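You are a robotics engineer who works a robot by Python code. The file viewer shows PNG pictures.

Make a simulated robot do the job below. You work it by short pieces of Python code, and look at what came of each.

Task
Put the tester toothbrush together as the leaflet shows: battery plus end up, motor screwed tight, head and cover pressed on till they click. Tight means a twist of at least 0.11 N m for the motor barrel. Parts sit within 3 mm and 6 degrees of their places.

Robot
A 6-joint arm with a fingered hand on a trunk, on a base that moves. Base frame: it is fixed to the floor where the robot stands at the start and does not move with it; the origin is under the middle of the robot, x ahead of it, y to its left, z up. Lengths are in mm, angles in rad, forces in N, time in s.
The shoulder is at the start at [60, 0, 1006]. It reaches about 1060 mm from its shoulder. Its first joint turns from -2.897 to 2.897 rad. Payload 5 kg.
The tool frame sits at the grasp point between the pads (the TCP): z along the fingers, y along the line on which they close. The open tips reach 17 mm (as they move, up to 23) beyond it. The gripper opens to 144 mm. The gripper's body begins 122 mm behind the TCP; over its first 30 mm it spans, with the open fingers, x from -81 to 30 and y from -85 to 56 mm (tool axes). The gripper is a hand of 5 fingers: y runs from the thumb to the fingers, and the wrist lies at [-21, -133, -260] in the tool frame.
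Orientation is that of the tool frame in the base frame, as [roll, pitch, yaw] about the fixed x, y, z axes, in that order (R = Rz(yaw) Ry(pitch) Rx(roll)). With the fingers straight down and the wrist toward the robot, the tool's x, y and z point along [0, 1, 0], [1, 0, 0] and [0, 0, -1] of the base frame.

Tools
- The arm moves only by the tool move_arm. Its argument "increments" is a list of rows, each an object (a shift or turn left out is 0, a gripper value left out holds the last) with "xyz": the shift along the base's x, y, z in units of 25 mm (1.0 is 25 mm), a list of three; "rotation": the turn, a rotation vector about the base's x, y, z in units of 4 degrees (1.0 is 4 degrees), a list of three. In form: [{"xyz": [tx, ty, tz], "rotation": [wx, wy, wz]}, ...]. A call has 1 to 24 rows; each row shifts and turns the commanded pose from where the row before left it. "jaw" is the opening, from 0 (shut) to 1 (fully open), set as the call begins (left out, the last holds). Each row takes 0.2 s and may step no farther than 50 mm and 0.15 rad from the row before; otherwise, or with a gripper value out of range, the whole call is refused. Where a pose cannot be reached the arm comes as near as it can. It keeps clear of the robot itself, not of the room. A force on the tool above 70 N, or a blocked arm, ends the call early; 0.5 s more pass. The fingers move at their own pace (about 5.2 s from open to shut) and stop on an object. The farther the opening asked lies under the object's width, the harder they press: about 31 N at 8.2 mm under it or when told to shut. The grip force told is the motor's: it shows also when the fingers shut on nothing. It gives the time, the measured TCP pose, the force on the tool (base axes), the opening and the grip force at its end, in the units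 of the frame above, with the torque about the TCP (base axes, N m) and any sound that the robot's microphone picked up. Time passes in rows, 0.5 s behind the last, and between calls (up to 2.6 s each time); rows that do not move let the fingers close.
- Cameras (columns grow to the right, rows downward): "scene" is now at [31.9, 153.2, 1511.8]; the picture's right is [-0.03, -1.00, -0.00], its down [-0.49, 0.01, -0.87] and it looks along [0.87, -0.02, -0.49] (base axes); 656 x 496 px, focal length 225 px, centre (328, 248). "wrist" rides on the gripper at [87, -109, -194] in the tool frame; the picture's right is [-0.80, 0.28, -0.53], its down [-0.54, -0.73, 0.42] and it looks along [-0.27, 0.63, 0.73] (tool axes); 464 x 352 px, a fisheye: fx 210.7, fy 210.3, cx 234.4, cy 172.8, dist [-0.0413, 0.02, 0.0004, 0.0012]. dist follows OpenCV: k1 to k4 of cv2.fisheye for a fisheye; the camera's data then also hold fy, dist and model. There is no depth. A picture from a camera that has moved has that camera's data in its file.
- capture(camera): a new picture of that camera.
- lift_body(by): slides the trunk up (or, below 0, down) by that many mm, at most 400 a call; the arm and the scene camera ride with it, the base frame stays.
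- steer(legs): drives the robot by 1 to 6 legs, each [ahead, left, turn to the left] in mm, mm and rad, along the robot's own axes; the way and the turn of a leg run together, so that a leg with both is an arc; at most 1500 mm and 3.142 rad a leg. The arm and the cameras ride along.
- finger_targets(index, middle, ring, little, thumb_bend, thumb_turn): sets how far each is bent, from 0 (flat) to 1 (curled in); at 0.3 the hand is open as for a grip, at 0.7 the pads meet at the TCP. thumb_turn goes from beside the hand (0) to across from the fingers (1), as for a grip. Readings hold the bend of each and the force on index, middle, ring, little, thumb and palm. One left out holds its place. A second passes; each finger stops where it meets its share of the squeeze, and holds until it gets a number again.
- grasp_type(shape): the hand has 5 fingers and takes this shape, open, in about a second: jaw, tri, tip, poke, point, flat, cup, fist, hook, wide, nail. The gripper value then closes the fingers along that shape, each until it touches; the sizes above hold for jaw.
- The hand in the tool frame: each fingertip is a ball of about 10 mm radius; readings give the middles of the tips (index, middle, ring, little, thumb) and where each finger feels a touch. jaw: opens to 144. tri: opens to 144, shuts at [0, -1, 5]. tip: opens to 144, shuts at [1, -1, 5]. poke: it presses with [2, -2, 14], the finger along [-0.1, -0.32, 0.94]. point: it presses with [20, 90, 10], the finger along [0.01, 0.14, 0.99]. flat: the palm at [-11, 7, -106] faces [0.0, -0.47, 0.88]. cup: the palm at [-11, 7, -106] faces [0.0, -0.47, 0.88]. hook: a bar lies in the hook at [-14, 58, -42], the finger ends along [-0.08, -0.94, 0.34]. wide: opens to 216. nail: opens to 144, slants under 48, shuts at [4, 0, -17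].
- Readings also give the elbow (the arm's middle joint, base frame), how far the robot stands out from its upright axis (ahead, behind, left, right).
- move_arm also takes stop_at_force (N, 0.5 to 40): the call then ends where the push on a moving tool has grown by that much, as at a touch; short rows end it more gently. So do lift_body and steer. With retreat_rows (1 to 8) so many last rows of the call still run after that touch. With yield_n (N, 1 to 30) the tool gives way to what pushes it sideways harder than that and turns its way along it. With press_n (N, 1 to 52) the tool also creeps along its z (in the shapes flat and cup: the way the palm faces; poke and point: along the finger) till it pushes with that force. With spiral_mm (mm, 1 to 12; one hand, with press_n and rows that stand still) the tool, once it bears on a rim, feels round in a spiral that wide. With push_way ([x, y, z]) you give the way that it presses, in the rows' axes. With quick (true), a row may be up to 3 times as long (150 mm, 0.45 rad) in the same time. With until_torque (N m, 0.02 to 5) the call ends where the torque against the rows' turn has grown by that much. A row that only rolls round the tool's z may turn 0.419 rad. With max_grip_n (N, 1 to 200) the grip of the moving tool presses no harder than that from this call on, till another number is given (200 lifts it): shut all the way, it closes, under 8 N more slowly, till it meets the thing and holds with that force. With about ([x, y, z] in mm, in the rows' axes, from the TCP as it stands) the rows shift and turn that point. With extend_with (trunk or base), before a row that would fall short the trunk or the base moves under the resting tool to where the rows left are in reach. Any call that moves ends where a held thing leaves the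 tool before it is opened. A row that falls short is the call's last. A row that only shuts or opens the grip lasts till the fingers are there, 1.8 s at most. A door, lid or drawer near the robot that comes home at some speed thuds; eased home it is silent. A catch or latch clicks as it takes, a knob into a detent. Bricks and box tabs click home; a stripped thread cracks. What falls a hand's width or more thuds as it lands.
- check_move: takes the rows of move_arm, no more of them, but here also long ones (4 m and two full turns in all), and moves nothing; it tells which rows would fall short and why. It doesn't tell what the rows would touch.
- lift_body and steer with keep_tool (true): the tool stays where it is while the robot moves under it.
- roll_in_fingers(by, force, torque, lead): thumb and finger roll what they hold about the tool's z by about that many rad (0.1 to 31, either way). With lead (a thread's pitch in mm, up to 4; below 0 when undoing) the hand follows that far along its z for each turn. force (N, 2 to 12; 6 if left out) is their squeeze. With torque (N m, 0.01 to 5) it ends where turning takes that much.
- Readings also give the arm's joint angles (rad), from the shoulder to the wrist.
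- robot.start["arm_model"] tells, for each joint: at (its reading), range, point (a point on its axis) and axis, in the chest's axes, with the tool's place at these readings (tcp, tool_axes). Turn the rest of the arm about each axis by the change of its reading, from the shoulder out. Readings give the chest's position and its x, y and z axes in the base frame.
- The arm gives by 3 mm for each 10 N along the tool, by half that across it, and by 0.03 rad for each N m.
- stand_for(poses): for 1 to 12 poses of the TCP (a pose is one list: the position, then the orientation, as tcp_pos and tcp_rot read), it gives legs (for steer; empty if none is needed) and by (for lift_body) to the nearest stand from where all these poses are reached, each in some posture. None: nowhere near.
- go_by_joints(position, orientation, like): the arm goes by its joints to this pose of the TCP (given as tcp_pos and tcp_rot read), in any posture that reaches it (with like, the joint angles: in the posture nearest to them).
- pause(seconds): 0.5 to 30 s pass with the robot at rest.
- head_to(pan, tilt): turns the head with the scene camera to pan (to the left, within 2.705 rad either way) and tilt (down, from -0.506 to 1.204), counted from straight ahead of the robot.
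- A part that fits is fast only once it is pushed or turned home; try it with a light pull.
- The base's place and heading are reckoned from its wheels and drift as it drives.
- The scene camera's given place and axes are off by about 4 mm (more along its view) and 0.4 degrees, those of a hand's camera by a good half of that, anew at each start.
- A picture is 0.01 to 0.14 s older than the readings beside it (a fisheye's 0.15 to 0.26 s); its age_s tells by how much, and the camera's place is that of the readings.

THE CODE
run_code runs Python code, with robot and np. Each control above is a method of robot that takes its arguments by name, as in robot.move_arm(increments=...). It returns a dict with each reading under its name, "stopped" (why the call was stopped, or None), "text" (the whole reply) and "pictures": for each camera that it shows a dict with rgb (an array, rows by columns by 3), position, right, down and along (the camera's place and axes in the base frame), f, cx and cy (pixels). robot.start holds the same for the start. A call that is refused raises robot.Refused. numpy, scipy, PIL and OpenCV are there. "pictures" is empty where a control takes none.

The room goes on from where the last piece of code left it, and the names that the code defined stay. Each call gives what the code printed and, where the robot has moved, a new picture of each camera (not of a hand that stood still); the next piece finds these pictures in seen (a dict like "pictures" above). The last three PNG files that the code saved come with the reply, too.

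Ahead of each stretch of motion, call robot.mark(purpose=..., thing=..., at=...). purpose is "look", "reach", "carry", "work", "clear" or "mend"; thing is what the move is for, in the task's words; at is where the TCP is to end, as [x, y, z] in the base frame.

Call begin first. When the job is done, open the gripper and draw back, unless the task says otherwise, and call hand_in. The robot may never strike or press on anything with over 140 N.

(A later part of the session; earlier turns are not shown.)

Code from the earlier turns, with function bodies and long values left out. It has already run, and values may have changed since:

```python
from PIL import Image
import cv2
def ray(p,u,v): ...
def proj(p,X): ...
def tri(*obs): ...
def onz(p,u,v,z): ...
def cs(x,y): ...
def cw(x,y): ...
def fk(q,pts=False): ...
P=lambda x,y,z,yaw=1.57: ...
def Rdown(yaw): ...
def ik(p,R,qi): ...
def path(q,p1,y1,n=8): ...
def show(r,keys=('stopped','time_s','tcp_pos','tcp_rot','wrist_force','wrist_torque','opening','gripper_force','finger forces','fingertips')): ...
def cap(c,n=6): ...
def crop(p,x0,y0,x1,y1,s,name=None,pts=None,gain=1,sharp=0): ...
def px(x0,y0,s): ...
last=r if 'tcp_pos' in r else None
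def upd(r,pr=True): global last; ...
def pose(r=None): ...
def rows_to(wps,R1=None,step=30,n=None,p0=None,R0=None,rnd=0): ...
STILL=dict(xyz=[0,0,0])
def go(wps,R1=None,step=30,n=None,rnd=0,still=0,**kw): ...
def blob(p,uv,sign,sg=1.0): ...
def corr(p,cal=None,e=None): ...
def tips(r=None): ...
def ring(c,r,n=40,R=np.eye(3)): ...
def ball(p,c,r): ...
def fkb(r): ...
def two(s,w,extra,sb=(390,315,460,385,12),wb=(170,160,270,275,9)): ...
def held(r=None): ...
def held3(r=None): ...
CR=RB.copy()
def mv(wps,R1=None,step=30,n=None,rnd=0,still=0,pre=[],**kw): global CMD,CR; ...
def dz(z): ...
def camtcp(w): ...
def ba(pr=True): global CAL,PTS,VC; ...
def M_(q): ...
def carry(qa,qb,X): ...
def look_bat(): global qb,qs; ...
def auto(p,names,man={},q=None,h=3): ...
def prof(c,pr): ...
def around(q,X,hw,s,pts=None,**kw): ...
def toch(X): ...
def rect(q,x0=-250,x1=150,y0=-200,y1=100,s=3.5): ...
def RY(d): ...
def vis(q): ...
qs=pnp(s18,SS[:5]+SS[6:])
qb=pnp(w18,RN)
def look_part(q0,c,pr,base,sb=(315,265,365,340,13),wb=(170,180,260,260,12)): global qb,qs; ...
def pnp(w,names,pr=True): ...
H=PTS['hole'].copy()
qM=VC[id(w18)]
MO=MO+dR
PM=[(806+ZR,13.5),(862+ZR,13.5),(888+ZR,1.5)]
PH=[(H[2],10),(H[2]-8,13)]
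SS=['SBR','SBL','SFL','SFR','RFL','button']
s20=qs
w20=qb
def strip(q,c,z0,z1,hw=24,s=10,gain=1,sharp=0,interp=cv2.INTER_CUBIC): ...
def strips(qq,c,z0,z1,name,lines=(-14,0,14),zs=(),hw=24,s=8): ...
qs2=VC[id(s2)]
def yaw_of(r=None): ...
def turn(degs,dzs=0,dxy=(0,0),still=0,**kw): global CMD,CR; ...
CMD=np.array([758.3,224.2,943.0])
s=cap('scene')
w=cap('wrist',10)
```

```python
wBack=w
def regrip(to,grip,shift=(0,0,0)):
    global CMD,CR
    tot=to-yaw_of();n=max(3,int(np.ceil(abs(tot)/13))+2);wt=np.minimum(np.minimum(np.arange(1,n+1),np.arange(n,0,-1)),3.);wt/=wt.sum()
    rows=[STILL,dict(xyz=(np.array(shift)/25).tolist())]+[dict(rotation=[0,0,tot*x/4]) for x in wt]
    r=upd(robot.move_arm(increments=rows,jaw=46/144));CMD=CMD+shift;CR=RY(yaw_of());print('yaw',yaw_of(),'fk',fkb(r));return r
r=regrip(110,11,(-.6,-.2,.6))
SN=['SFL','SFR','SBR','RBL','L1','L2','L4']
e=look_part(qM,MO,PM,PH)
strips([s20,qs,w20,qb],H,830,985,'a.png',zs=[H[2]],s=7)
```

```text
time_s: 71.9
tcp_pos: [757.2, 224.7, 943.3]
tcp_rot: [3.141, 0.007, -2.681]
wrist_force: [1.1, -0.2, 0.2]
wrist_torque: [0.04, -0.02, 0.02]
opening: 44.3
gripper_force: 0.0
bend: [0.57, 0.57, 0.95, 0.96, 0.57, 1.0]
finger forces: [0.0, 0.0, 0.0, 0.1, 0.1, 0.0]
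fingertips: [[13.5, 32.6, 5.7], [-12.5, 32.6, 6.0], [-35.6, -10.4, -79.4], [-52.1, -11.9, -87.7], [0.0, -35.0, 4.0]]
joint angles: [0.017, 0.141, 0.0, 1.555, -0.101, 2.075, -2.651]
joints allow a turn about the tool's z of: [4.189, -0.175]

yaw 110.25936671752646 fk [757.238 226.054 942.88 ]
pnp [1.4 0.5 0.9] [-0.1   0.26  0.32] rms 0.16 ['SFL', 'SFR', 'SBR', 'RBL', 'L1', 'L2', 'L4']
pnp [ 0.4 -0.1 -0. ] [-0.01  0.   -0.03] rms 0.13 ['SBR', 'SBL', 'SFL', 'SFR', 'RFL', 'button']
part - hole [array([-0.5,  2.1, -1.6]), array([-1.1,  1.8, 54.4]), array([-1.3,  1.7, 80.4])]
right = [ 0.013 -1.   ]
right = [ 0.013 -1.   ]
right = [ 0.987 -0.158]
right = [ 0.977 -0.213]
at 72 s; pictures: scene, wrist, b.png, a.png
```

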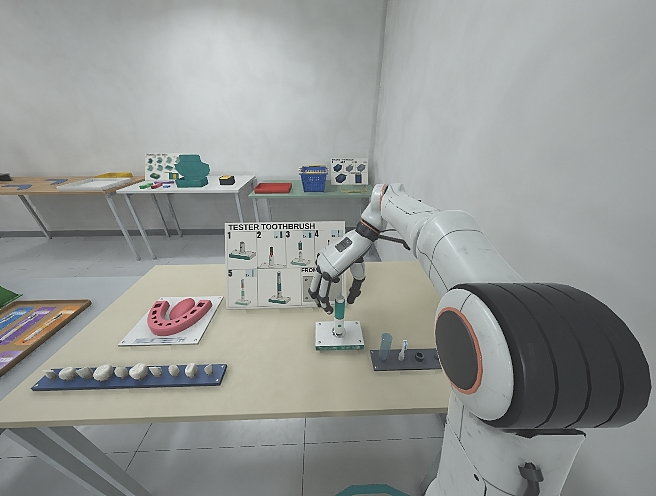

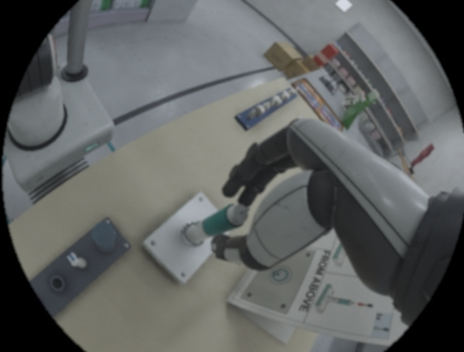

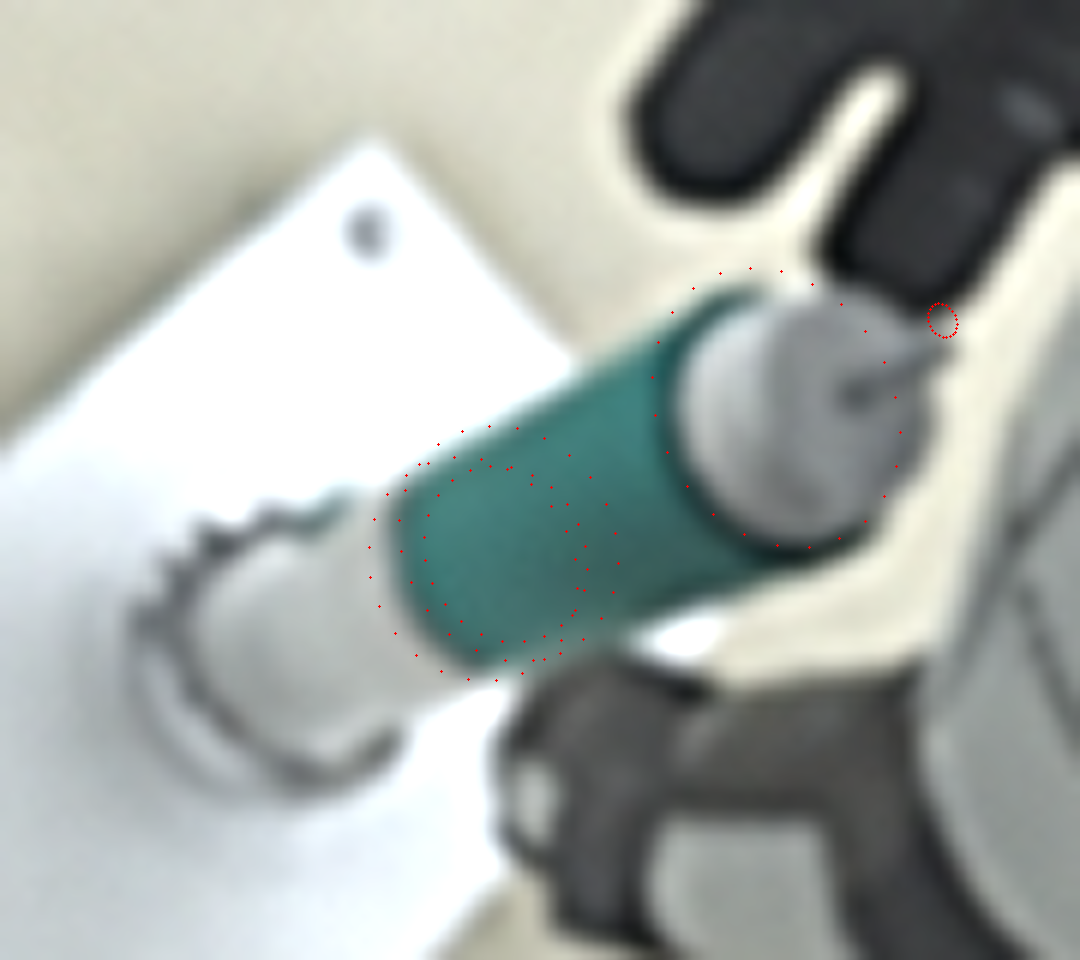

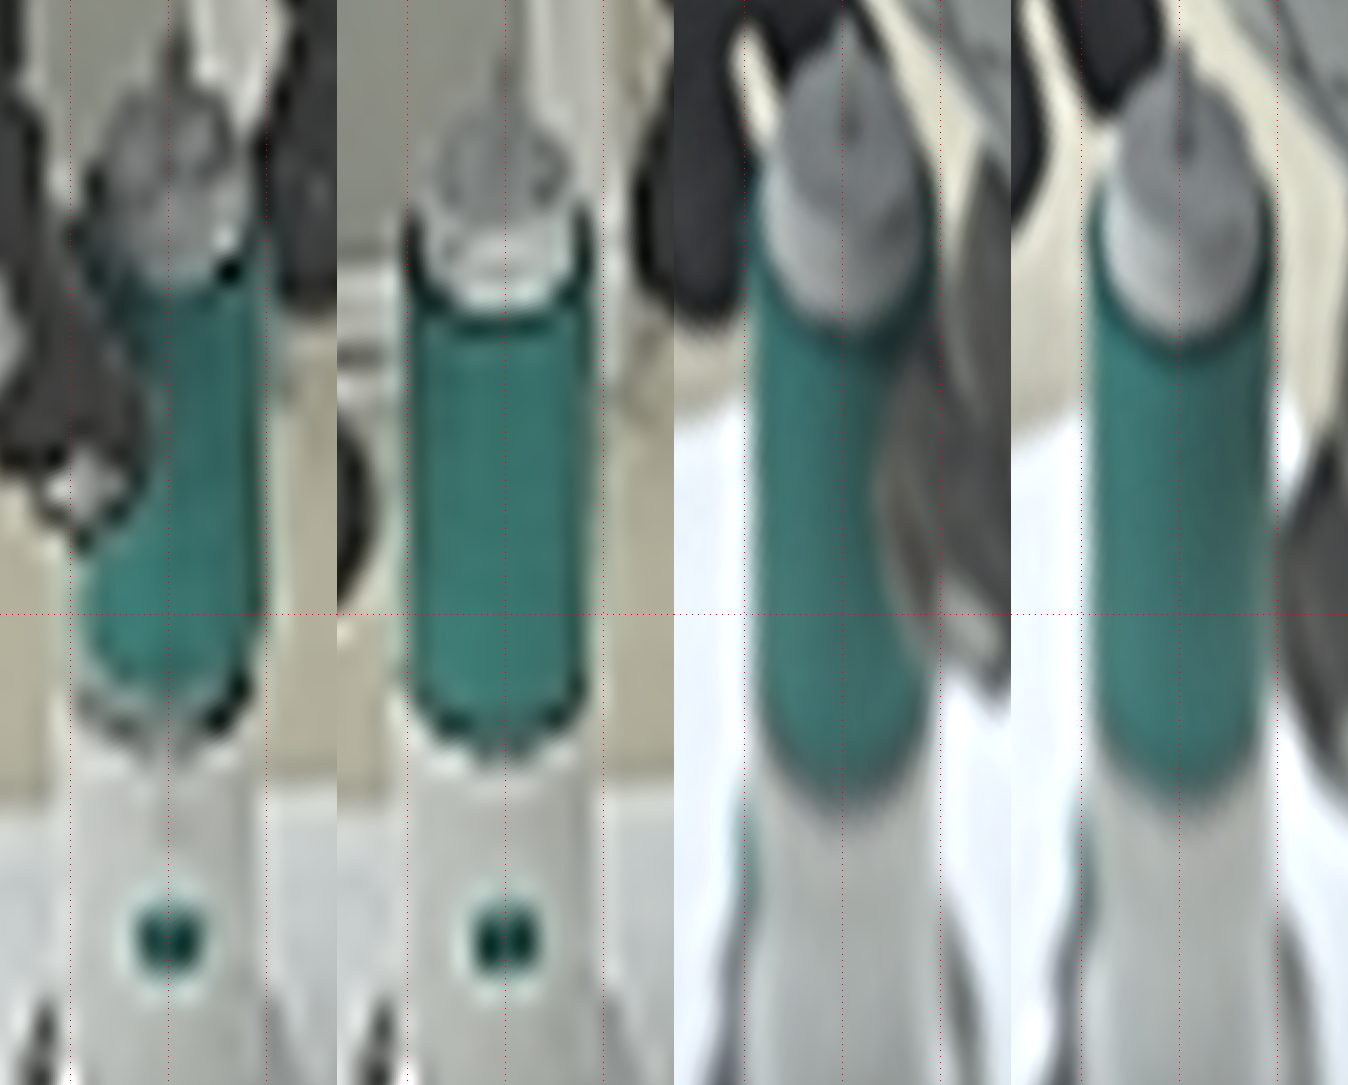

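```python
wG1=qb;sG1=qs
r=mv([CMD+[.6,-.5,0]],n=1,still=2,jaw=0,max_grip_n=8)
r=turn([-3,-6]+[-9.5]*21+[-5],dzs=-1.0,until_torque=0.08)
s=cap('scene');w=cap('wrist',10);qs=pnp(s,SS[:4]+['button']);qb=pnp(w,['SFL','SFR','SBR','SBL'])
strips([sG1,qs,wG1,qb],H,830,985,'a.png',zs=[H[2]],s=7)
```

```text
time_s: 74.0
tcp_pos: [758.3, 226.7, 941.9]
tcp_rot: [3.139, 0.003, -2.685]
wrist_force: [-0.9, 0.4, -0.2]
mean force: [-1.03, 1.12, 0.14]
wrist_torque: [0.06, 0.0, -0.02]
opening: 16.5
gripper_force: 5.9
bend: [0.65, 0.66, 1.0, 1.0, 0.63, 1.0]
finger forces: [5.2, 2.1, 0.0, 0.0, 6.2, 0.0]
fingertips: [[13.3, 16.8, 7.3], [-12.9, 15.9, 5.9], [-35.4, -8.6, -90.2], [-52.4, -9.0, -98.4], [0.1, -24.1, 3.5]]
touch: [[9.1, 9.4, 7.1], [-7.8, 9.4, 6.6], -, -, [-1.9, -15.1, 3.8]]
joint angles: [0.017, 0.147, 0.0, 1.55, -0.103, 2.079, -2.649]
joints allow a turn about the tool's z of: [4.189, -0.175]

cmd [758.  222.7 940.4] fk [757.959 226.143 942.338]
time_s: 79.2
tcp_pos: [757.1, 223.2, 941.4]
tcp_rot: [3.138, 0.0, -0.13]
wrist_force: [-5.4, -2.1, -0.3]
wrist_torque: [-0.07, -0.02, 0.01]
opening: 16.4
gripper_force: 8.2
bend: [0.65, 0.66, 1.0, 1.0, 0.63, 1.0]
finger forces: [6.2, 5.6, 0.0, 0.0, 7.4, 0.0]
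fingertips: [[13.0, 16.2, 5.6], [-12.9, 15.9, 5.9], [-36.3, -6.0, -92.8], [-52.9, -7.8, -99.8], [-1.4, -24.1, 4.0]]
touch: [[7.8, 9.8, 5.5], [-8.3, 10.3, 6.3], -, -, [-0.2, -15.5, 3.5]]
joint angles: [-0.497, 0.162, 0.0, 1.532, -1.398, 2.398, 1.351]
joints allow a turn about the tool's z of: [0.349, -4.014]

yaw -103.5790997446005 stopped None fk [757.281 223.784 942.197]
pnp [ 0.  -0.   0.4] [-0.01  0.03  0.02] rms 0.13 ['SBR', 'SBL', 'SFL', 'SFR', 'button']
pnp [0.9 0.1 0.5] [ 0.05 -0.08 -0.28] rms 0.49 ['SFL', 'SFR', 'SBR']
right = [ 0.013 -1.   ]
right = [ 0.012 -1.   ]
right = [ 0.977 -0.213]
right = [-0.697  0.717]
at 79 s; pictures: scene, wrist, a.png
```

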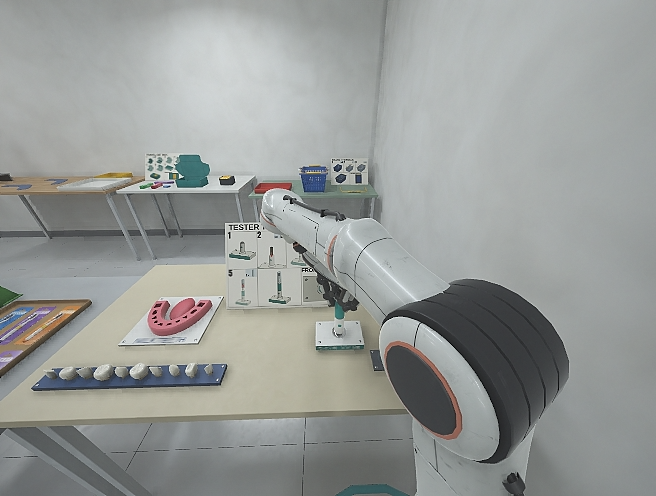

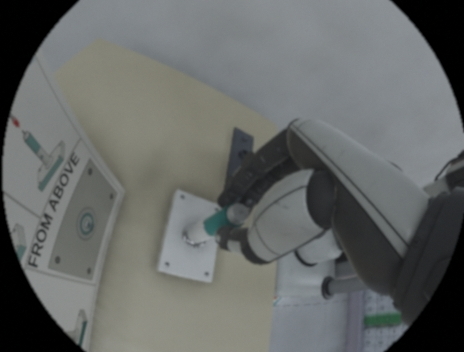

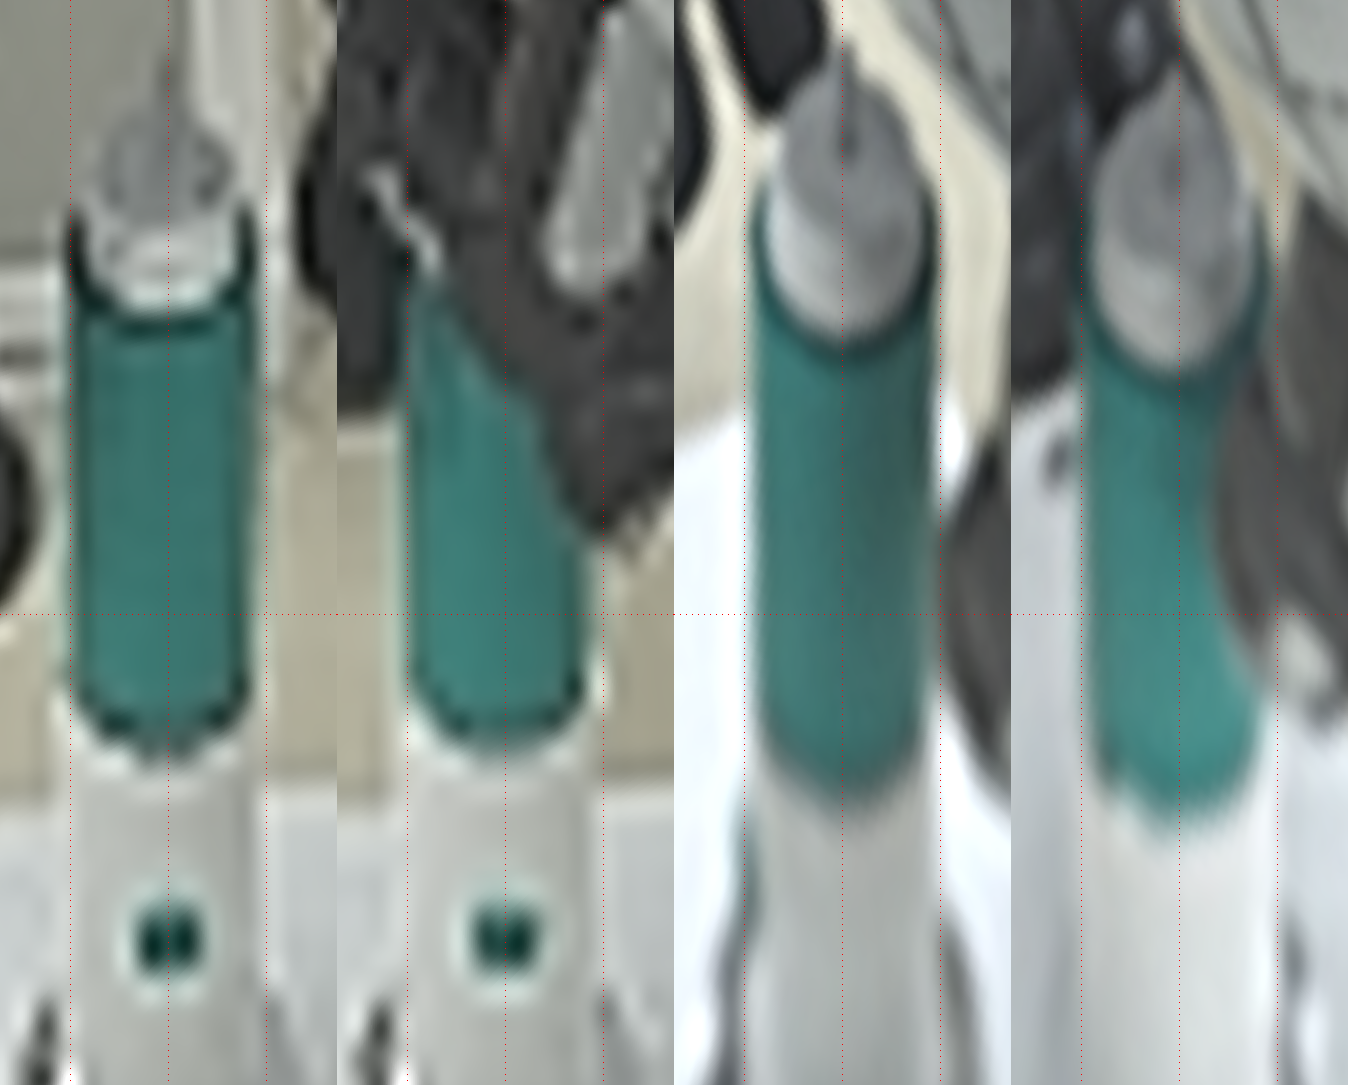

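```python
r=regrip(110,8,(-.6,-.2,0))
s=cap('scene');w=cap('wrist',10);sG2=pnp(s,SS);wG2=pnp(w,SN);g,ax=vis(wG2);print('grip-H',g-H,ax)
strips([sG1,sG2,wG1,wG2],H,830,985,'a.png',zs=[H[2]],s=7)
d=np.r_[(H+[-.2,.8,0]-g)[:2],0]*.6;d=np.clip(d,-1.5,1.5)
r=mv([CMD+d],n=1,still=3,jaw=0,max_grip_n=8)
r=turn([-3,-6]+[-8]*21+[-5],dzs=-0.8,dxy=(-.6,0),until_torque=0.08)
```

```text
time_s: 85.8
tcp_pos: [758.7, 224.9, 943.2]
tcp_rot: [-3.137, 0.004, -2.681]
wrist_force: [0.4, -0.5, -0.2]
wrist_torque: [-0.03, 0.0, -0.03]
opening: 45.7
gripper_force: 0.1
bend: [0.57, 0.57, 0.95, 0.96, 0.57, 1.0]
finger forces: [0.0, 0.1, 0.0, 0.0, 0.0, 0.0]
fingertips: [[13.7, 33.5, 5.6], [-13.4, 32.6, 6.0], [-34.2, -10.3, -78.5], [-50.8, -12.4, -88.1], [0.9, -33.6, 3.7]]
joint angles: [0.017, 0.145, 0.0, 1.548, -0.108, 2.077, -2.651]
joints allow a turn about the tool's z of: [4.189, -0.175]

yaw 110.25936671752646 fk [759.055 224.624 942.968]
pnp [ 0.4 -0.  -0.1] [-0.02 -0.01 -0.06] rms 0.14 ['SBR', 'SBL', 'SFL', 'SFR', 'RFL', 'button']
pnp [0.7 0.3 0.7] [-0.1   0.23  0.71] rms 0.21 ['SFL', 'SFR', 'SBR', 'RBL', 'L1', 'L2', 'L4']
grip-H [ 0.864  1.128 48.938] [-0.001 -0.     1.   ]
right = [ 0.013 -1.   ]
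right = [ 0.013 -1.   ]
right = [ 0.977 -0.213]
right = [ 0.98 -0.2 ]
time_s: 88.3
tcp_pos: [756.2, 224.3, 941.3]
tcp_rot: [-3.136, 0.001, -2.681]
wrist_force: [0.1, 0.2, 0.3]
mean force: [0.05, 0.72, -0.13]
wrist_torque: [0.02, -0.02, -0.03]
opening: 19.3
gripper_force: 5.7
bend: [0.66, 0.66, 1.0, 1.0, 0.63, 1.0]
finger forces: [2.3, 5.2, 0.0, 0.0, 5.9, 0.0]
fingertips: [[11.4, 17.9, 5.2], [-12.2, 17.0, 5.7], [-35.6, -8.9, -91.2], [-52.3, -7.9, -98.7], [-0.8, -23.9, 4.5]]
touch: [[6.2, 10.8, 5.0], [-8.0, 9.4, 5.9], -, -, [0.0, -14.8, 4.4]]
joint angles: [0.016, 0.143, 0.0, 1.55, -0.108, 2.079, -2.646]
joints allow a turn about the tool's z of: [4.189, -0.175]

cmd [756.762 222.303 939.4  ] fk [757.516 225.285 943.438]
time_s: 93.5
tcp_pos: [756.9, 222.8, 942.3]
tcp_rot: [-3.141, -0.005, 0.42]
wrist_force: [2.1, -0.1, -0.1]
wrist_torque: [0.04, 0.05, 0.04]
opening: 16.1
gripper_force: 8.1
bend: [0.65, 0.66, 1.0, 1.0, 0.64, 1.0]
finger forces: [3.2, 5.7, 0.0, 0.0, 7.7, 0.1]
fingertips: [[12.3, 18.1, 5.2], [-13.4, 17.5, 6.5], [-36.3, -5.8, -92.8], [-52.4, -6.7, -99.8], [-0.3, -23.1, 5.2]]
touch: [[8.0, 11.6, 6.0], [-9.3, 9.6, 5.2], -, -, [-0.2, -13.9, 5.2]]
joint angles: [-0.548, -0.04, 0.0, 1.763, -1.251, 1.929, 1.227]
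joints allow a turn about the tool's z of: [1.047, -3.316]

yaw -72.06642101240523 stopped None fk [756.685 224.091 942.258]
at 94 s; pictures: scene, wrist, a.png
```

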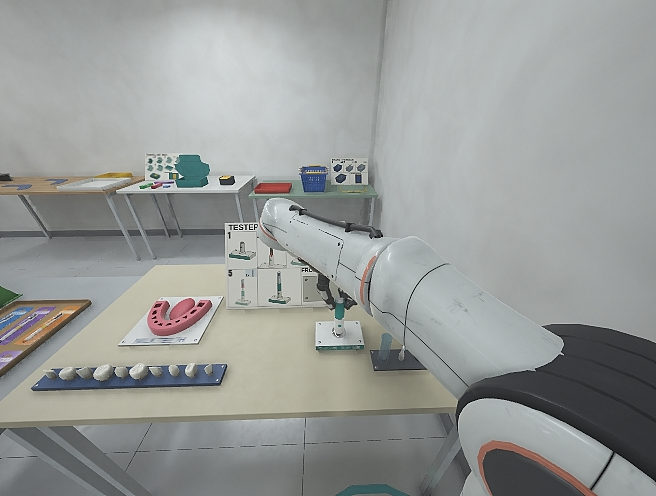

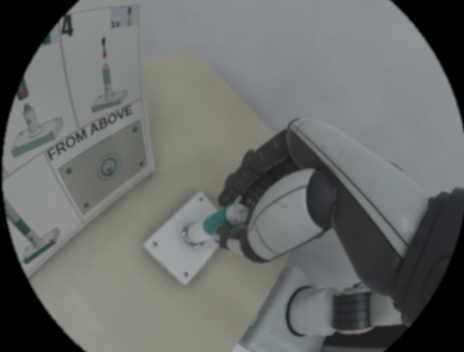

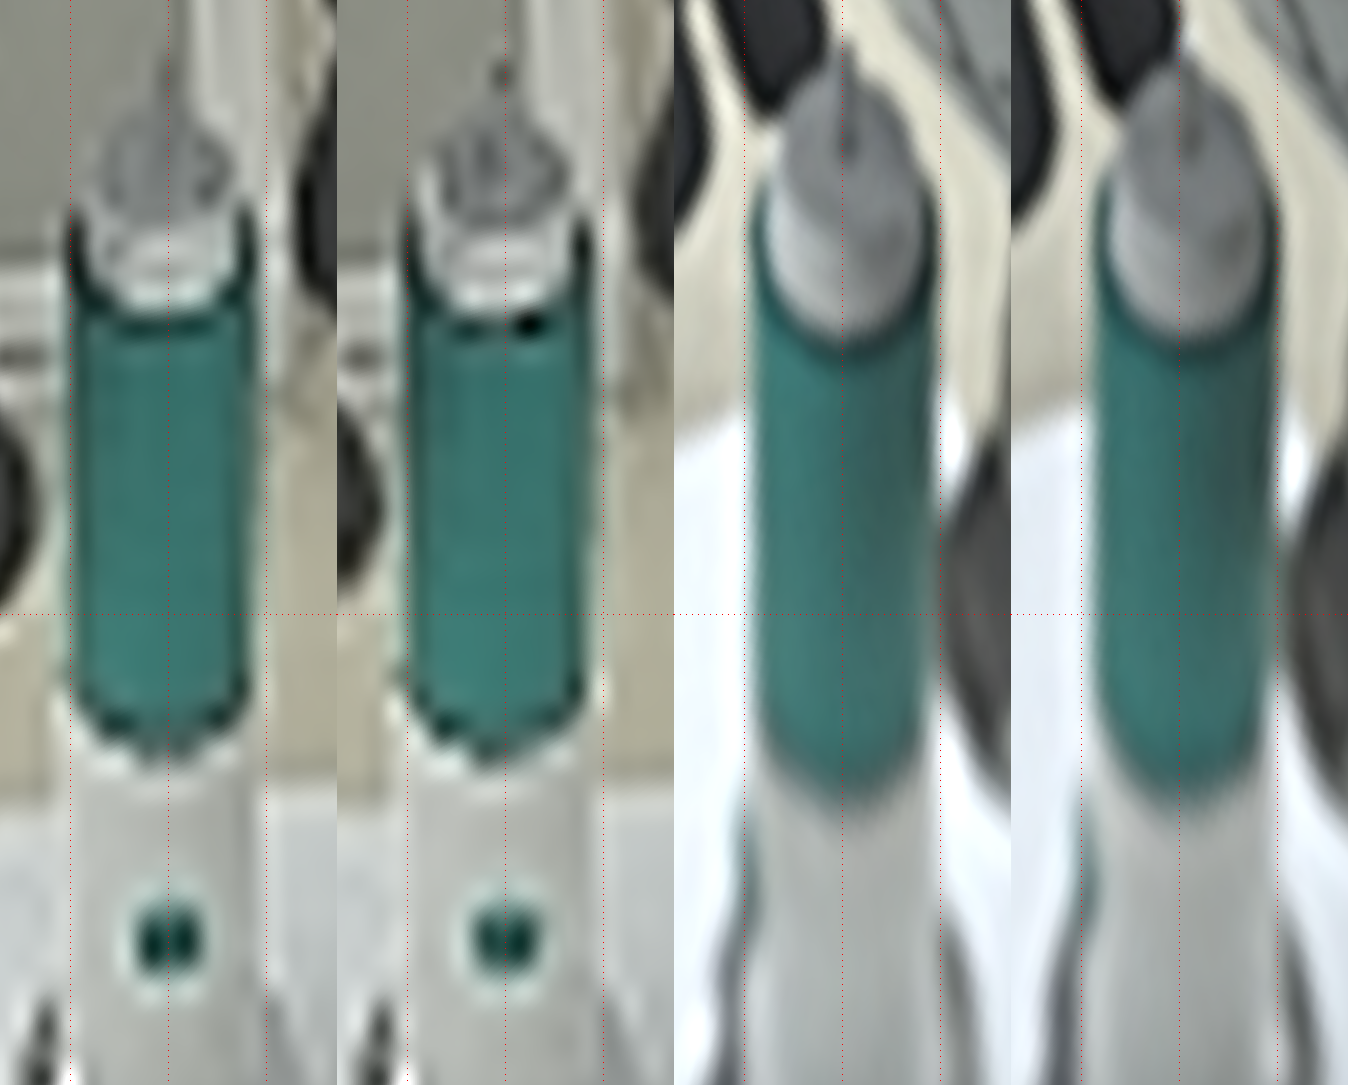

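```python
s=cap('scene',12);w=cap('wrist',12);sG3=pnp(s,SS[:4]+['button']);wG3=pnp(w,['SFL','SBR','SBL','L1','L2','L3','L4'])
for nm,q in (('bare',qs2),('rim',s20),('G1',sG1),('G2',sG2),('G3',sG3)):
    a=q['f32'];print(nm,proj(q,H),q.get('obs',{}).get('button'))
    print(' R',a[314:326,338:341,0].mean(1).round(0),' G',a[314:326,338:341,1].mean(1).round(0))
    print(' top R',a[298:310,338:342,0].mean(1).round(0))
ims=[crop(q,329,288,351,332,14) for q in (s20,sG1,sG2,sG3)]
ims=[cv2.resize(q['rgb'][288:332,329:351],None,fx=15,fy=15,interpolation=cv2.INTER_NEAREST) for q in (s20,sG1,sG2,sG3)]
Image.fromarray(np.hstack(ims)).save('a.png')
Image.fromarray(np.clip(rect(wG3,-130,150,-200,100,4)*1.8,0,255).astype(np.uint8)).save('b.png')
_=crop(wG3,170,180,260,260,12,'c.png',gain=1.7,sharp=2)
```

```text
pnp [ 0.3  0.  -0. ] [-0.01  0.01 -0.02] rms 0.15 ['SBR', 'SBL', 'SFL', 'SFR', 'button']
pnp [0.8 2.5 1.1] [ 0.12 -0.03 -0.52] rms 0.23 ['SFL', 'SBR', 'SBL', 'L1', 'L2', 'L3', 'L4']
bare [339.042 313.913] None
 R [ 56.  45. 116. 109. 148. 175. 173. 171. 174. 182. 152.  52.]  G [ 58.  47. 119. 111. 152. 179. 176. 174. 178. 190. 172.  83.]
 top R [131. 141. 106. 189. 170. 162. 146. 165. 115. 144. 147. 148.]
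rim [339.427 313.945] (np.float64(339.1585398867615), np.float64(325.462186282732))
 R [ 57.  56.  58.  96. 108. 133. 175. 167. 166. 178. 162.  54.]  G [115. 111. 102. 122. 119. 138. 179. 171. 170. 186. 182.  87.]
 top R [104. 115. 104.  93.  48.  45.  45.  54.  58.  56.  54.  52.]
G1 [339.385 314.   ] (np.float64(338.95891037351726), np.float64(325.48517952343224))
 R [ 57.  57.  57.  62.  61.  94. 183. 170. 169. 173. 159.  53.]  G [114. 114. 114. 113.  96. 111. 189. 174. 173. 180. 178.  85.]
 top R [120. 133. 175. 159. 172.  37.  60.  53.  53.  54.  55.  55.]
G2 [339.457 313.968] (np.float64(339.1813346747722), np.float64(325.46212434609856))
 R [ 58.  58.  58.  60.  62.  86. 186. 174. 170. 174. 161.  53.]  G [116. 116. 116. 115. 103. 106. 193. 177. 174. 182. 180.  86.]
 top R [120. 109. 179. 162. 186.  40.  66.  53.  53.  54.  54.  55.]
G3 [339.5  313.94] (np.float64(339.1614032212211), np.float64(325.46238239949224))
 R [ 57.  57.  56.  59.  63.  74. 184. 171. 167. 173. 159.  53.]  G [113. 114. 113. 113. 104.  95. 192. 175. 171. 181. 179.  85.]
 top R [138. 128. 150. 141. 153.  80.  52.  51.  50.  52.  52.  53.]
at 94 s; pictures: a.png, b.png, c.png
```

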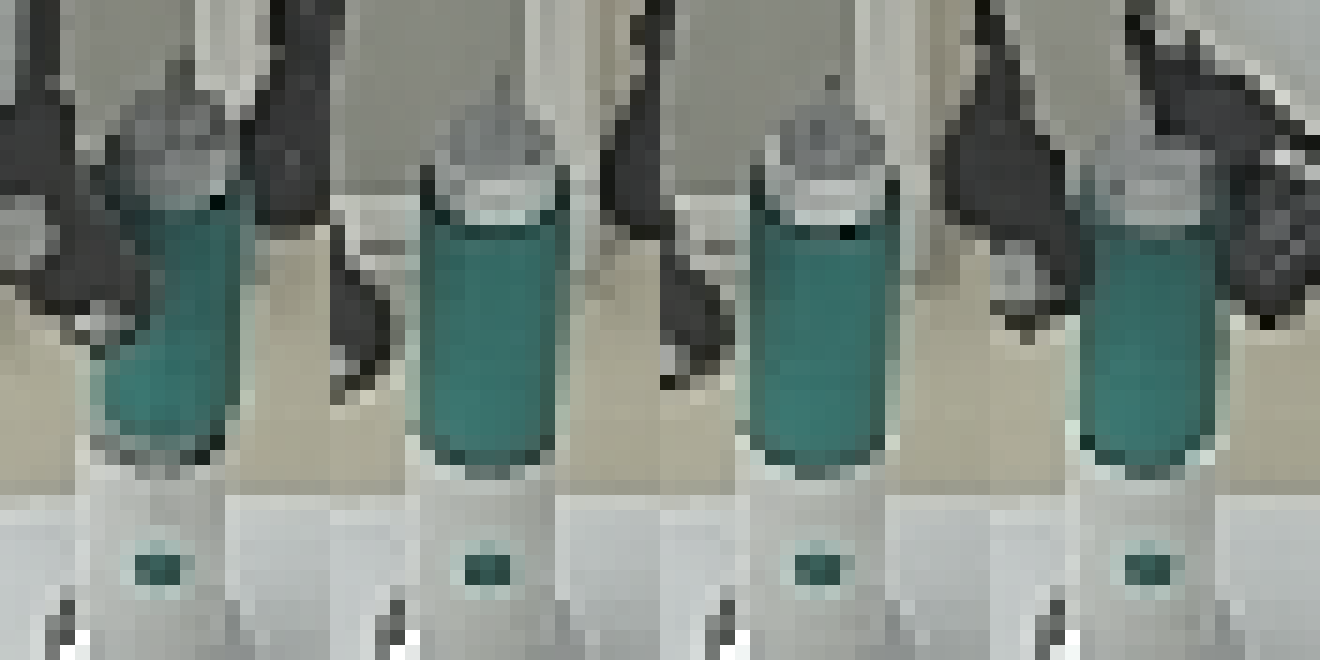

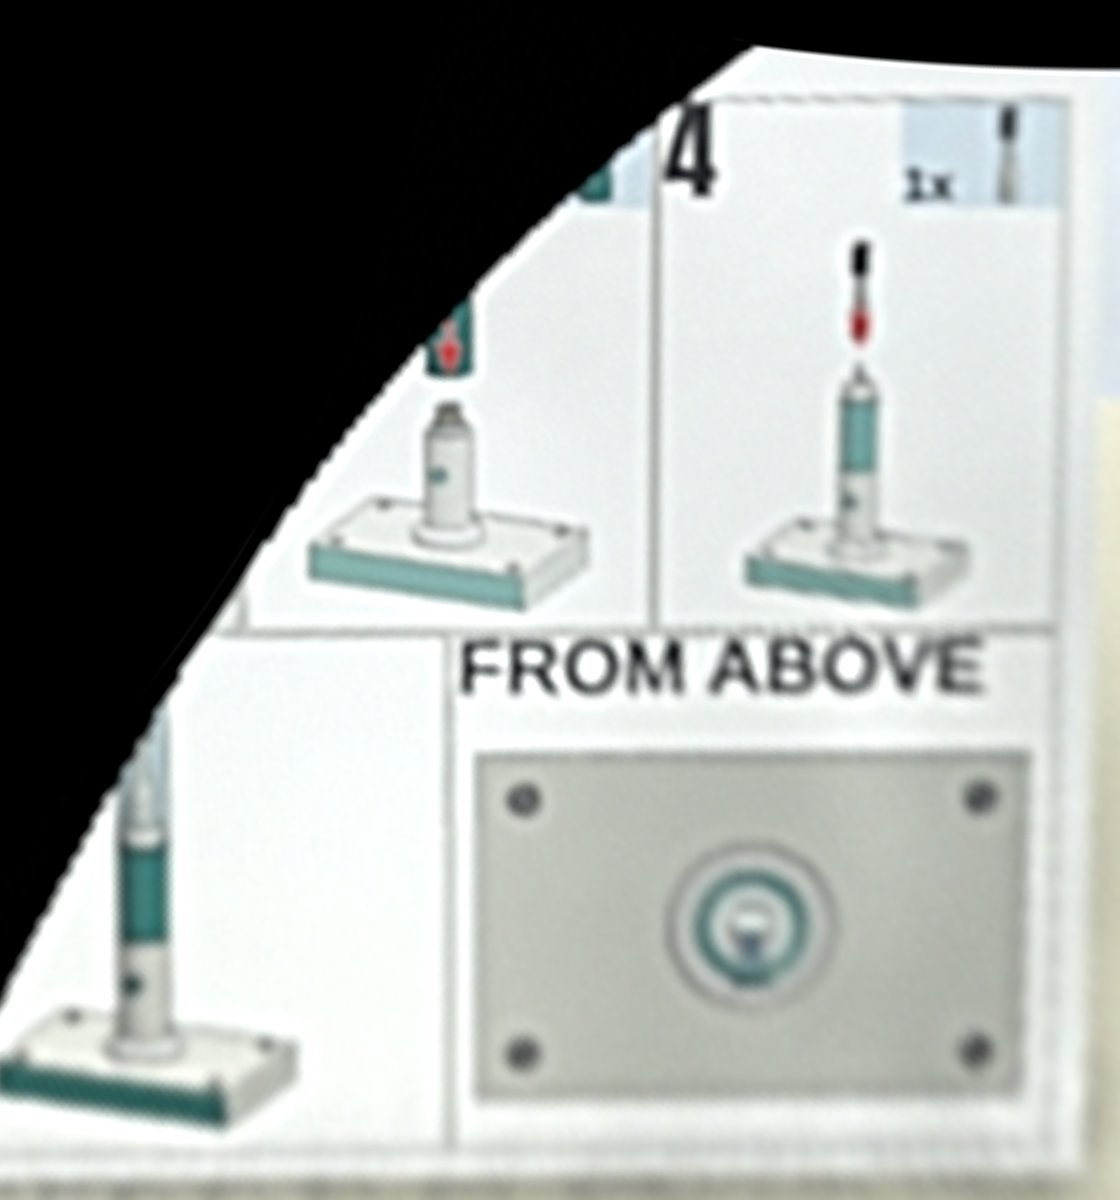

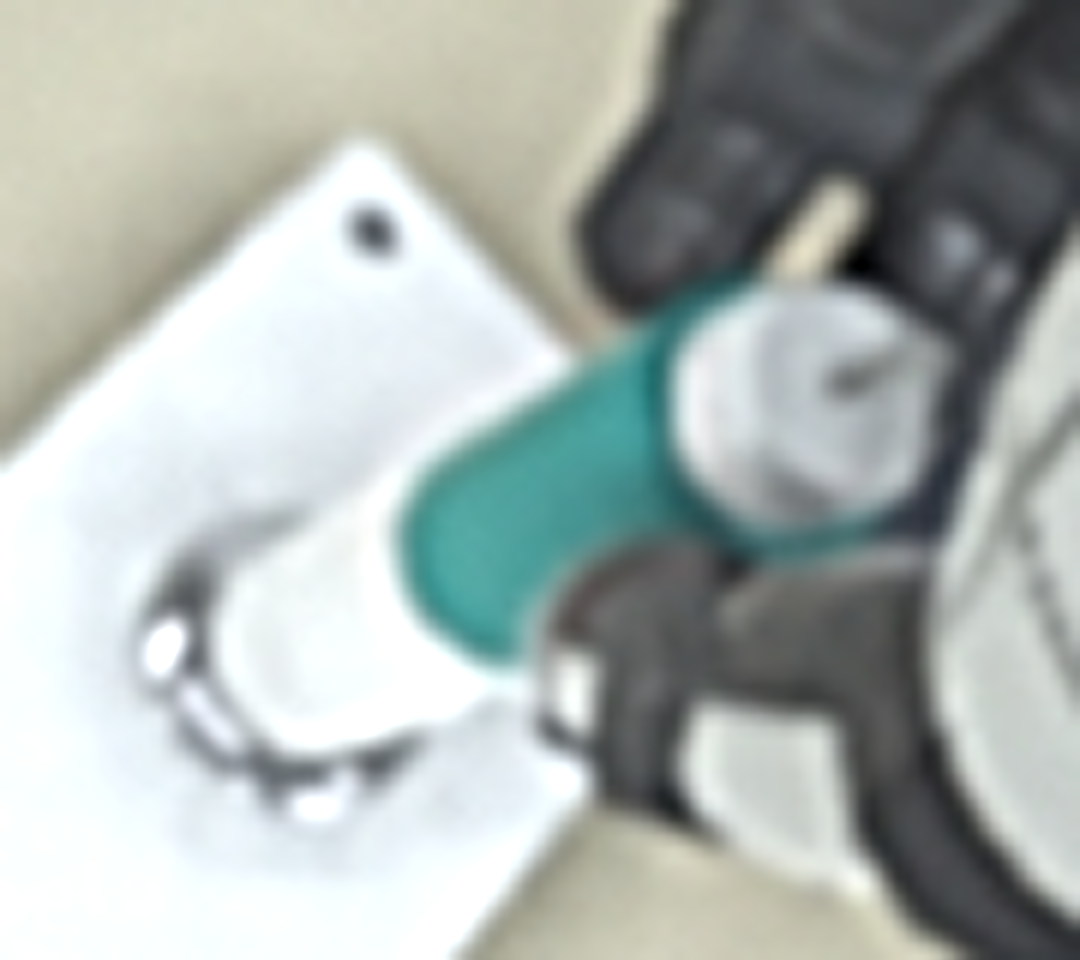

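```python
r=turn([-3,-6,-7,-7,-7,-6,-4],dzs=-0.2,dxy=(-.3,-.3),until_torque=0.08,still=2)
```

```text
time_s: 96.1
tcp_pos: [756.6, 222.8, 941.2]
tcp_rot: [3.141, -0.003, -0.276]
wrist_force: [3.2, 0.8, 0.5]
mean force: [0.89, -0.34, 0.18]
wrist_torque: [0.01, -0.06, -0.01]
opening: 18.9
gripper_force: 6.2
bend: [0.66, 0.67, 1.0, 1.0, 0.63, 1.0]
finger forces: [2.7, 4.1, 0.0, 0.0, 6.1, 0.0]
fingertips: [[11.6, 18.0, 5.3], [-12.8, 15.2, 4.9], [-36.3, -5.8, -92.8], [-52.4, -6.7, -99.8], [-0.4, -23.4, 3.6]]
touch: [[8.1, 10.8, 5.9], [-7.9, 8.9, 5.3], -, -, [0.6, -14.8, 4.1]]
joint angles: [-0.475, 0.202, 0.0, 1.48, -1.443, 2.525, 1.367]
joints allow a turn about the tool's z of: [0.175, -4.014]

yaw -111.94428355351053 stopped None fk [756.644 223.041 942.723]
at 96 s; pictures: scene, wrist
```

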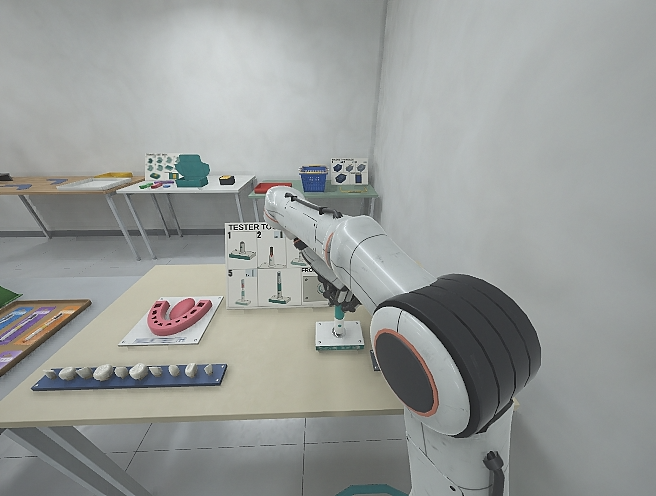

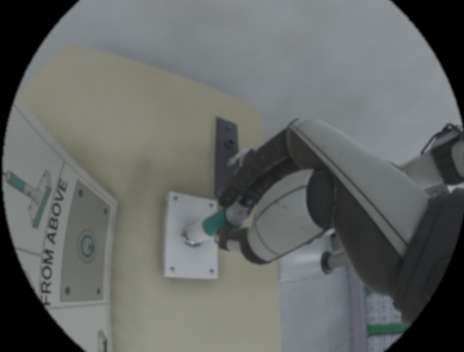

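```python
r=upd(robot.move_arm(increments=[dz(.8)]*3+[STILL]*3));print(fkb(r))
s=cap('scene',12);q=pnp(s,SS[:4]+['button']);a=q['f32'];print(proj(q,H))
print(' R',a[314:326,338:341,0].mean(1).round(0),' G',a[314:326,338:341,1].mean(1).round(0))
```

```text
time_s: 97.3
tcp_pos: [755.7, 223.3, 942.1]
tcp_rot: [3.137, -0.001, -0.278]
wrist_force: [0.5, -1.5, -5.6]
mean force: [0.91, -2.01, -5.13]
wrist_torque: [-0.03, -0.01, 0.0]
opening: 18.9
gripper_force: 8.0
bend: [0.65, 0.66, 1.0, 1.0, 0.63, 1.0]
finger forces: [3.3, 6.5, 0.0, 0.0, 6.4, 0.0]
fingertips: [[13.3, 18.6, 6.8], [-12.1, 15.9, 5.0], [-36.3, -5.8, -92.8], [-52.4, -6.7, -99.8], [0.1, -23.3, 3.8]]
touch: [[7.6, 11.3, 5.5], [-8.2, 10.4, 6.1], -, -, [0.7, -14.0, 4.4]]
joint angles: [-0.476, 0.206, 0.0, 1.475, -1.449, 2.534, 1.361]
joints allow a turn about the tool's z of: [0.175, -4.014]

[756.804 223.9   942.819]
pnp [0.2 0.1 0.3] [-0.01  0.02  0.03] rms 0.16 ['SBR', 'SBL', 'SFL', 'SFR', 'button']
[339.564 314.013]
 R [ 57.  58.  57.  59.  64.  73. 189. 174. 172. 176. 162.  54.]  G [115. 116. 116. 115. 108.  96. 197. 178. 176. 184. 182.  86.]
at 97 s; pictures: scene, wrist
```

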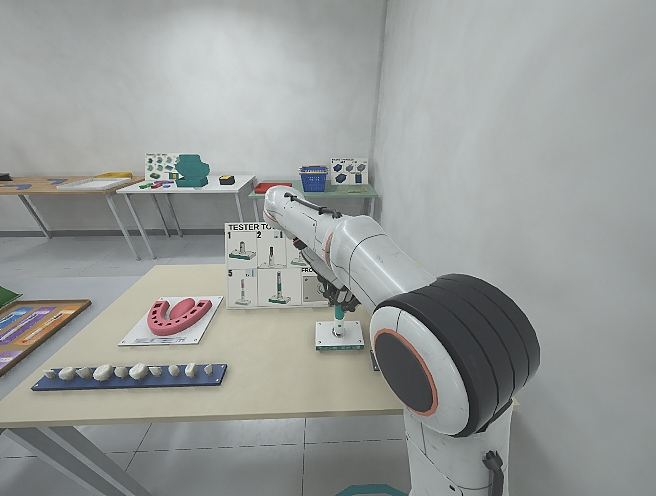

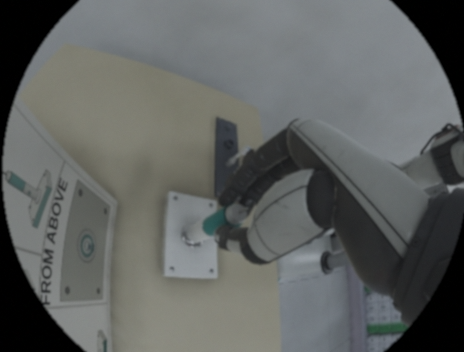

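```python
def stroke(shift):
    global sG,wG
    r=regrip(110,8,shift)
    s=cap('scene');w=cap('wrist',10);sG=pnp(s,SS);wG=pnp(w,SN);g,ax=vis(wG);print('grip-H',g-H,ax)
    a=sG['f32'];print(' R',a[314:326,338:341,0].mean(1).round(0),' top R',a[298:310,338:342,0].mean(1).round(0))
    strips([sG1,sG,wG1,wG],H,830,985,'a.png',zs=[H[2]],s=7)
    d=np.r_[(H+[-.2,.8,0]-g)[:2],0]*.6;d=np.clip(d,-1.5,1.5)
    r=mv([CMD+d],n=1,still=3,jaw=0,max_grip_n=9)
    return turn([-3,-6]+[-9.5]*21+[-5],dzs=-0.6,dxy=(-.7,0),until_torque=0.08)
r=stroke((0,0,-2))
```

```text
time_s: 103.6
tcp_pos: [755.8, 223.6, 942.0]
tcp_rot: [3.141, 0.005, -2.68]
wrist_force: [0.5, -0.1, 0.1]
wrist_torque: [0.0, 0.05, 0.01]
opening: 44.4
gripper_force: 0.0
bend: [0.57, 0.57, 0.95, 0.96, 0.58, 1.0]
finger forces: [0.0, 0.0, 0.1, 0.0, 0.1, 0.0]
fingertips: [[12.8, 33.2, 5.8], [-11.3, 32.9, 6.2], [-34.9, -10.3, -78.8], [-51.1, -12.2, -88.7], [0.0, -34.7, 4.3]]
joint angles: [0.021, 0.14, 0.0, 1.557, -0.105, 2.08, -2.658]
joints allow a turn about the tool's z of: [4.189, -0.175]

yaw 110.31666249703957 fk [756.661 223.894 942.586]
pnp [ 0.3 -0.1  0. ] [-0.02 -0.   -0.05] rms 0.13 ['SBR', 'SBL', 'SFL', 'SFR', 'RFL', 'button']
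pnp [ 0.8 -0.6  4.1] [-0.08  0.33  1.14] rms 0.10 ['SFR', 'SBR', 'RBL', 'L1', 'L2', 'L4']
grip-H [-0.749  0.265 50.252] [ 0.006 -0.009  1.   ]
 R [ 57.  57.  57.  60.  62.  77. 186. 173. 170. 174. 161.  53.]  top R [106.  92. 174. 168. 178.  95.  57.  55.  53.  54.  55.  56.]
right = [ 0.013 -1.   ]
right = [ 0.013 -1.   ]
right = [ 0.977 -0.213]
right = [ 0.979 -0.204]
time_s: 105.9
tcp_pos: [755.7, 223.3, 941.6]
tcp_rot: [3.141, -0.002, -2.684]
wrist_force: [0.0, -0.2, 0.3]
mean force: [-0.29, -0.08, 0.28]
wrist_torque: [-0.04, 0.01, 0.03]
opening: 18.0
gripper_force: 9.1
bend: [0.66, 0.65, 1.0, 1.0, 0.64, 1.0]
finger forces: [3.7, 4.7, 0.0, 0.0, 9.2, 0.0]
fingertips: [[12.3, 16.8, 5.1], [-12.1, 19.2, 6.0], [-34.9, -7.7, -91.0], [-52.3, -7.8, -99.3], [0.2, -22.8, 4.3]]
touch: [[8.1, 10.5, 5.6], [-7.4, 12.1, 5.6], -, -, [0.3, -14.4, 4.3]]
joint angles: [0.021, 0.143, 0.0, 1.555, -0.106, 2.082, -2.653]
joints allow a turn about the tool's z of: [4.189, -0.175]

cmd [756.191 222.324 936.4  ] fk [756.624 223.886 942.215]
time_s: 111.0
tcp_pos: [758.4, 223.7, 941.4]
tcp_rot: [3.141, -0.009, -0.132]
wrist_force: [5.6, 0.9, 0.5]
wrist_torque: [-0.05, -0.08, 0.02]
opening: 15.9
gripper_force: 9.3
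bend: [0.66, 0.65, 1.0, 1.0, 0.64, 1.0]
finger forces: [6.3, 4.9, 0.1, 0.1, 9.3, 0.0]
fingertips: [[13.5, 17.0, 5.9], [-11.9, 18.7, 6.2], [-35.5, -5.5, -92.2], [-51.4, -8.1, -100.4], [0.0, -23.2, 5.2]]
touch: [[7.9, 10.7, 5.8], [-7.5, 12.3, 5.3], -, -, [0.3, -14.4, 4.8]]
joint angles: [-0.499, 0.157, 0.0, 1.536, -1.395, 2.393, 1.361]
joints allow a turn about the tool's z of: [0.349, -4.014]

yaw -103.69369130362668 stopped None fk [757.721 224.045 942.503]
at 111 s; pictures: scene, wrist, a.png
```

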